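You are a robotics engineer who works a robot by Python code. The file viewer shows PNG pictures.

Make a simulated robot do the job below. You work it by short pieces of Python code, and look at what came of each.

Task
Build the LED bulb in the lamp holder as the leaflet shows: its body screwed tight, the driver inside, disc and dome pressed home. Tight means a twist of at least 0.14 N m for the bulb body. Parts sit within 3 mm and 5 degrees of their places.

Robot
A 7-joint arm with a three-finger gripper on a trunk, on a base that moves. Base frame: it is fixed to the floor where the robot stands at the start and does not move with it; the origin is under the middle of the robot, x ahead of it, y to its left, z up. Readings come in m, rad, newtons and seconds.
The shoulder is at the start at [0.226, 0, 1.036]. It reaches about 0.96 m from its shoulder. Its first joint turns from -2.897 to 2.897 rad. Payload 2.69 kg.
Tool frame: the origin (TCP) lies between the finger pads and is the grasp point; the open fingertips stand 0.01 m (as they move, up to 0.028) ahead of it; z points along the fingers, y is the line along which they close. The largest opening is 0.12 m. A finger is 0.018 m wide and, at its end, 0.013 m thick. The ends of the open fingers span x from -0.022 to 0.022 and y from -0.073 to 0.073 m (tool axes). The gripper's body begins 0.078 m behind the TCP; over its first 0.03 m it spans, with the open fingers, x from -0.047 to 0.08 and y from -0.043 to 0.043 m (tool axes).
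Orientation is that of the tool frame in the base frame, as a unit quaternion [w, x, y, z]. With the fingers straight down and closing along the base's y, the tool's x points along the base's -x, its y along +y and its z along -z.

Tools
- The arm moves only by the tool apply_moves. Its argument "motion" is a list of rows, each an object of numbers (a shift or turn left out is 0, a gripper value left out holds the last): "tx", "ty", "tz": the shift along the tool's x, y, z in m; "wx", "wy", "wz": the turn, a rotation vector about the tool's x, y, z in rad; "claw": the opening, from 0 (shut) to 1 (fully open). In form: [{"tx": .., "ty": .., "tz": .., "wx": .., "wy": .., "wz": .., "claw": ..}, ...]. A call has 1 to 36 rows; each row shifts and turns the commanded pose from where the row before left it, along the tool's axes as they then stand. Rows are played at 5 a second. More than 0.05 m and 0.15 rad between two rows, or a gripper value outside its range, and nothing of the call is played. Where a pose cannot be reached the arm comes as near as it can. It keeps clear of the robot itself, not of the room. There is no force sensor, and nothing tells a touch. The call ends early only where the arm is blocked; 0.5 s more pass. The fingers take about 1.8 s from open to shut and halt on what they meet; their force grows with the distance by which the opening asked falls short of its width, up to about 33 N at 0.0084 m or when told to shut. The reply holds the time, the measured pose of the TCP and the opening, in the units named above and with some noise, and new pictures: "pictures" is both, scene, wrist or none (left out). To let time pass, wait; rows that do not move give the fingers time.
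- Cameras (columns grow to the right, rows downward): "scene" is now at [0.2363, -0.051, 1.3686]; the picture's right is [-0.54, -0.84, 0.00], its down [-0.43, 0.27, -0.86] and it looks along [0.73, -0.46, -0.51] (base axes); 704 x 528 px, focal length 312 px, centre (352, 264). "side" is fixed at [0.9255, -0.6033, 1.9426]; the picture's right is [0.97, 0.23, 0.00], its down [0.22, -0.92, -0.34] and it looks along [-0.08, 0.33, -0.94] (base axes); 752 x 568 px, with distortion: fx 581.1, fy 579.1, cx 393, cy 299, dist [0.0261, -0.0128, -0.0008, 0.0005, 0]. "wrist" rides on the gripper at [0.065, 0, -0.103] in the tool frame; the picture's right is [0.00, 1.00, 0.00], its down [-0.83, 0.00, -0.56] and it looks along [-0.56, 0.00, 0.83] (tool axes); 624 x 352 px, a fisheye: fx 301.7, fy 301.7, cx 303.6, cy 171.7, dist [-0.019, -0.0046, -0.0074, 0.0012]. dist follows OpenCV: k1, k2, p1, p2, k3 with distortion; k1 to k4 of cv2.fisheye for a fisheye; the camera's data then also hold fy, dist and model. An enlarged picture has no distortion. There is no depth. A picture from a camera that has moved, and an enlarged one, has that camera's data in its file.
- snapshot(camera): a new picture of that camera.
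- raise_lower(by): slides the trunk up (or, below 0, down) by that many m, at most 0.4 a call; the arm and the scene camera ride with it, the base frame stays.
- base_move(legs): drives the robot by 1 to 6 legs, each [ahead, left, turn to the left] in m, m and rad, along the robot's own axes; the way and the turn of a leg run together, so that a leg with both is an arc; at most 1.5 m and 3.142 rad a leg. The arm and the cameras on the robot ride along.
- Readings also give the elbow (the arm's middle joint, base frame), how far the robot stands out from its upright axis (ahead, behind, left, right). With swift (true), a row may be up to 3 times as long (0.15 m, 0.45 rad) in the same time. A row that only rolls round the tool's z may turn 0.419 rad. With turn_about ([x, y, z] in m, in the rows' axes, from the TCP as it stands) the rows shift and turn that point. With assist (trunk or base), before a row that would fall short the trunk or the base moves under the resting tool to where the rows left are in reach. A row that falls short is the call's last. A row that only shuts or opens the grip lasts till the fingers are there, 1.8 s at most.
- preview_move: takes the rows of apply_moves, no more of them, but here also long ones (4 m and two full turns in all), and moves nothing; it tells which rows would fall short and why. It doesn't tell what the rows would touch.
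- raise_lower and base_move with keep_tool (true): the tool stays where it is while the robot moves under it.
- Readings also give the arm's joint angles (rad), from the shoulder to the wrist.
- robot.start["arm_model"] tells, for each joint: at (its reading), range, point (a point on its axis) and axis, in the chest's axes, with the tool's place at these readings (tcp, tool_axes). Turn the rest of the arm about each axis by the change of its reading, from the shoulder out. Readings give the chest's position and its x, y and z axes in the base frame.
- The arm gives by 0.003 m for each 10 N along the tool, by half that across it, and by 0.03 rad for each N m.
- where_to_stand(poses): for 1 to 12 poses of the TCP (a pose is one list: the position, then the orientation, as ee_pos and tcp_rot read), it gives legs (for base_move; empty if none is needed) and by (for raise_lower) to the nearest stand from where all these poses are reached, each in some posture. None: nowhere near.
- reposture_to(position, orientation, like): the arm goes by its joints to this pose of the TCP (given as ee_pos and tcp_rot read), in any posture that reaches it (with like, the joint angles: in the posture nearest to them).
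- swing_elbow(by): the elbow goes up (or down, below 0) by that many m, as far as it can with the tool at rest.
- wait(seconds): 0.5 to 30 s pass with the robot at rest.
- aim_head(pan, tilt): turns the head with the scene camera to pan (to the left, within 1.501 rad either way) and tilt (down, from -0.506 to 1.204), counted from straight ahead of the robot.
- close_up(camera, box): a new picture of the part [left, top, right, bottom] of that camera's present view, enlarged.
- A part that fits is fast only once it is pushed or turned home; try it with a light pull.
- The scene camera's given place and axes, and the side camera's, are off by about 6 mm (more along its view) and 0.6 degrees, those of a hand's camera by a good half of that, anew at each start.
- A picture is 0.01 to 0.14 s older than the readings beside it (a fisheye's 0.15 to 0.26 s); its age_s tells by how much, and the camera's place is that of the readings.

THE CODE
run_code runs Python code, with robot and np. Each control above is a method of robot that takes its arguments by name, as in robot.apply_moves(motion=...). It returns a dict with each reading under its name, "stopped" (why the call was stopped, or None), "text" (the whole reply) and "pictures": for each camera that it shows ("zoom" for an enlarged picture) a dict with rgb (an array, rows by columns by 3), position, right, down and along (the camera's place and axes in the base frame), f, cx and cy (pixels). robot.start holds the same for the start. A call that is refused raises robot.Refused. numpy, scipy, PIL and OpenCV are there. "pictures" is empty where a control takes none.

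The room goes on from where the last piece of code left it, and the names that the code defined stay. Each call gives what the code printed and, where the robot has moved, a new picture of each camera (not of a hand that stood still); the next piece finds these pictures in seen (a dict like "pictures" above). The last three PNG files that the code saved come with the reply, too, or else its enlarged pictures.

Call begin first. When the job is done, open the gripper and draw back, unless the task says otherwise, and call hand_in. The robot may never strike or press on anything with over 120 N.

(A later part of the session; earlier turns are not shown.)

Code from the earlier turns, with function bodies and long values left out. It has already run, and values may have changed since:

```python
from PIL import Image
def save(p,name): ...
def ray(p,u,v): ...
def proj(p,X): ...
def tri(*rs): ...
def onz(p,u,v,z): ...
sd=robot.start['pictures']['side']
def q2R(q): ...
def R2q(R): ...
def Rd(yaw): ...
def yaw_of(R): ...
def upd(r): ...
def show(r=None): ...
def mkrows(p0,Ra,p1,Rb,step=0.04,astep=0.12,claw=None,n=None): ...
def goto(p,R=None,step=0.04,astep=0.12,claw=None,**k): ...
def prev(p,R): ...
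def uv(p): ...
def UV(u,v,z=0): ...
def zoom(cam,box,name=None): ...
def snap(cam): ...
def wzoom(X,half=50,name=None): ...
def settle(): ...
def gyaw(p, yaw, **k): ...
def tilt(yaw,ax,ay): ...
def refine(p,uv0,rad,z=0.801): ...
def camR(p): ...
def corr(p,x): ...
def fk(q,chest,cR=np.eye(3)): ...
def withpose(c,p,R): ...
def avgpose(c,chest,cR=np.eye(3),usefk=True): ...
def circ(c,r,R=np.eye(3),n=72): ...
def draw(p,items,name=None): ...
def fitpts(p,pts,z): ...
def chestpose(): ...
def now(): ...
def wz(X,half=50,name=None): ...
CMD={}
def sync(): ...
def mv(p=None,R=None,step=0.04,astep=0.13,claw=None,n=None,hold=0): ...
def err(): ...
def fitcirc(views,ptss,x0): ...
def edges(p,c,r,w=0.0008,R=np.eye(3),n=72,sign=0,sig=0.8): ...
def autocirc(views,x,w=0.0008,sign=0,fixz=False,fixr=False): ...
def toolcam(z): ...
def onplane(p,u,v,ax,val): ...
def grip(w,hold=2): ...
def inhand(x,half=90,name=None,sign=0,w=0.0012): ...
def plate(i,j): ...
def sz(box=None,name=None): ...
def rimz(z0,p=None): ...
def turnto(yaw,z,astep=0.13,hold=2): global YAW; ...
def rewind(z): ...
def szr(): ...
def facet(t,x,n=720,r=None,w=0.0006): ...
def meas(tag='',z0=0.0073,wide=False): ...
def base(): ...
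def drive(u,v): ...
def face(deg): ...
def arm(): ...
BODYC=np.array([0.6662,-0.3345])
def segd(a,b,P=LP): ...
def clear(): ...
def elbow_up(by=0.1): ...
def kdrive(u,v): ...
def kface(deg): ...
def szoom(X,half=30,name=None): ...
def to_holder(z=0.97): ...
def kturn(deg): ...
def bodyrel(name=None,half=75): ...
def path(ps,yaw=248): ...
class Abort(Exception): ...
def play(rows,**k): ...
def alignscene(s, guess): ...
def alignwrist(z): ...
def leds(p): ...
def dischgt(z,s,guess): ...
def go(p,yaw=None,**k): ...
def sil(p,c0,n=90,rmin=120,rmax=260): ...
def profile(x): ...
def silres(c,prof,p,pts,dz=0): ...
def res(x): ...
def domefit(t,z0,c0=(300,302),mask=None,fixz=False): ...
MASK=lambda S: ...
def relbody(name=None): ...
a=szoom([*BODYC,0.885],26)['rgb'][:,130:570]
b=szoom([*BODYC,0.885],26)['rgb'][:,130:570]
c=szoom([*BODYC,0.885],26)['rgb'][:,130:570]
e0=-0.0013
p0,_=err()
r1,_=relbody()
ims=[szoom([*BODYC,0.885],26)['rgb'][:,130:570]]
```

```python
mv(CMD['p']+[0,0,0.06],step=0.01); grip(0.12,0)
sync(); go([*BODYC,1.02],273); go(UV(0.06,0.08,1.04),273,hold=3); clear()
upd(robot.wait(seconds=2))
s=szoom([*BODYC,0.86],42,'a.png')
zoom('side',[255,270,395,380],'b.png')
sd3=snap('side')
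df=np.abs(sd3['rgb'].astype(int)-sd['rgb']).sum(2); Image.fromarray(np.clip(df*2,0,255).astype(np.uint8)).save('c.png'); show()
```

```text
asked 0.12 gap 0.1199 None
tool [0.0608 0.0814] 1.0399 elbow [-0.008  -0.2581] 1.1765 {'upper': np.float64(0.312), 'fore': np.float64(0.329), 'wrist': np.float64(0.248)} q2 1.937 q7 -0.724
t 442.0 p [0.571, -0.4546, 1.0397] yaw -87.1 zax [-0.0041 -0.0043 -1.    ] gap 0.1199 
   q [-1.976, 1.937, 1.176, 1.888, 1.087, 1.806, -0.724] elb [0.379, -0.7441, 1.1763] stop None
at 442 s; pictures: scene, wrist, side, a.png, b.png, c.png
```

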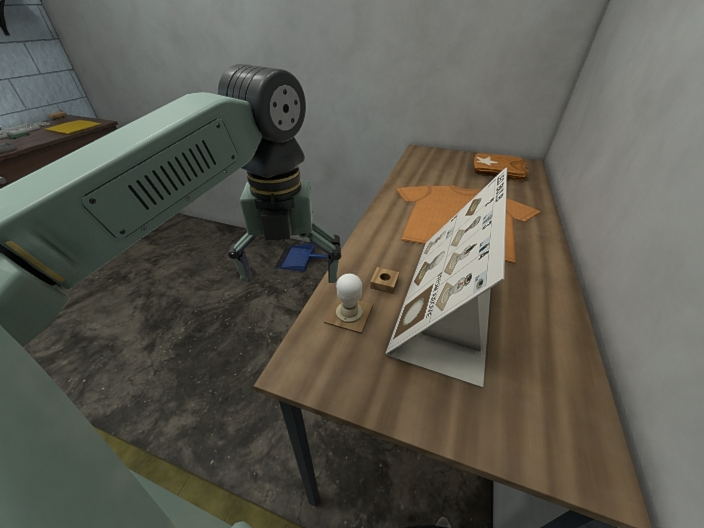

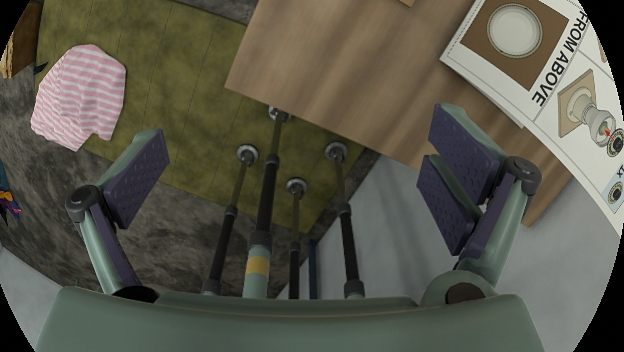

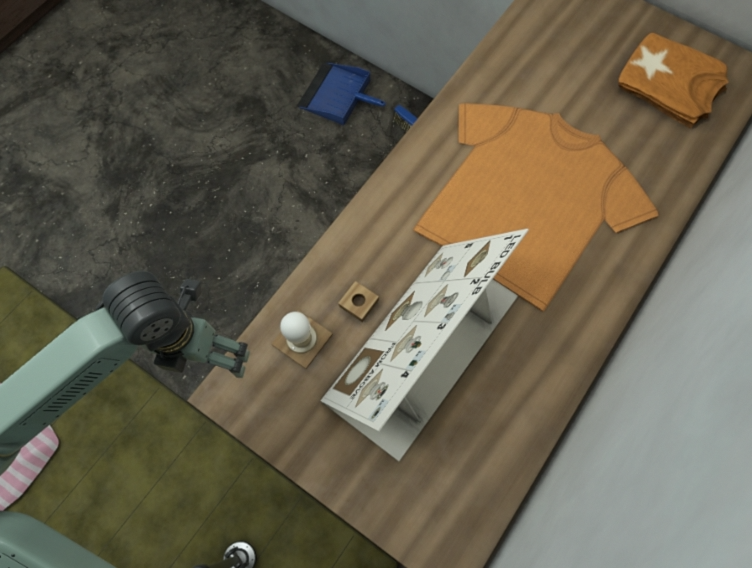

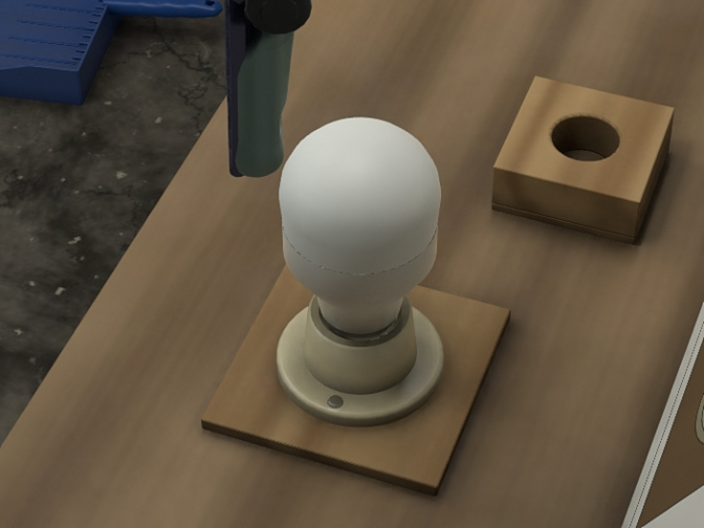

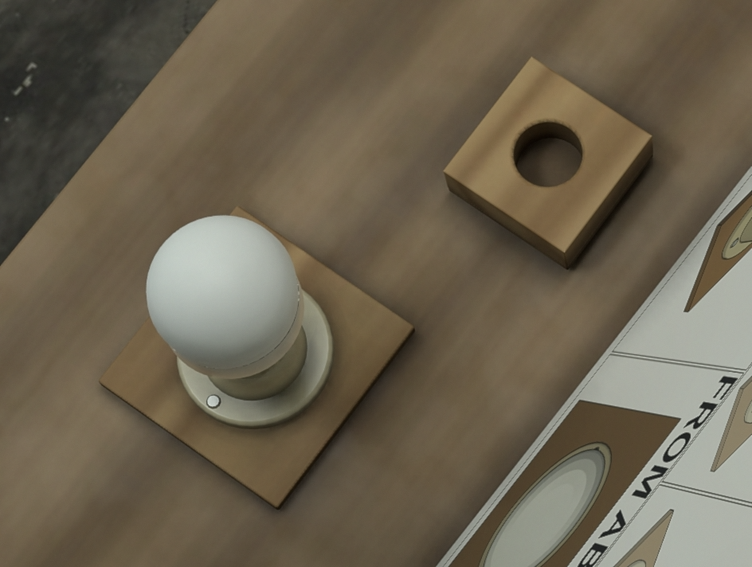

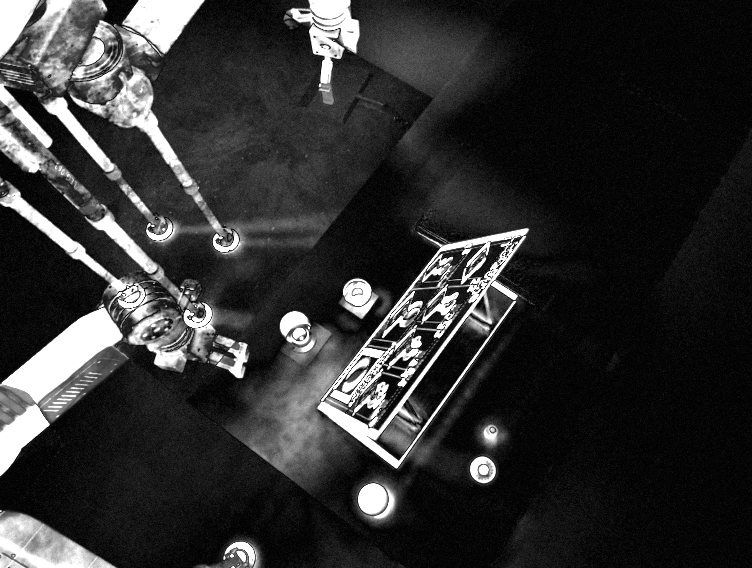

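Request:
hand_in()

```text
Handed in.
```

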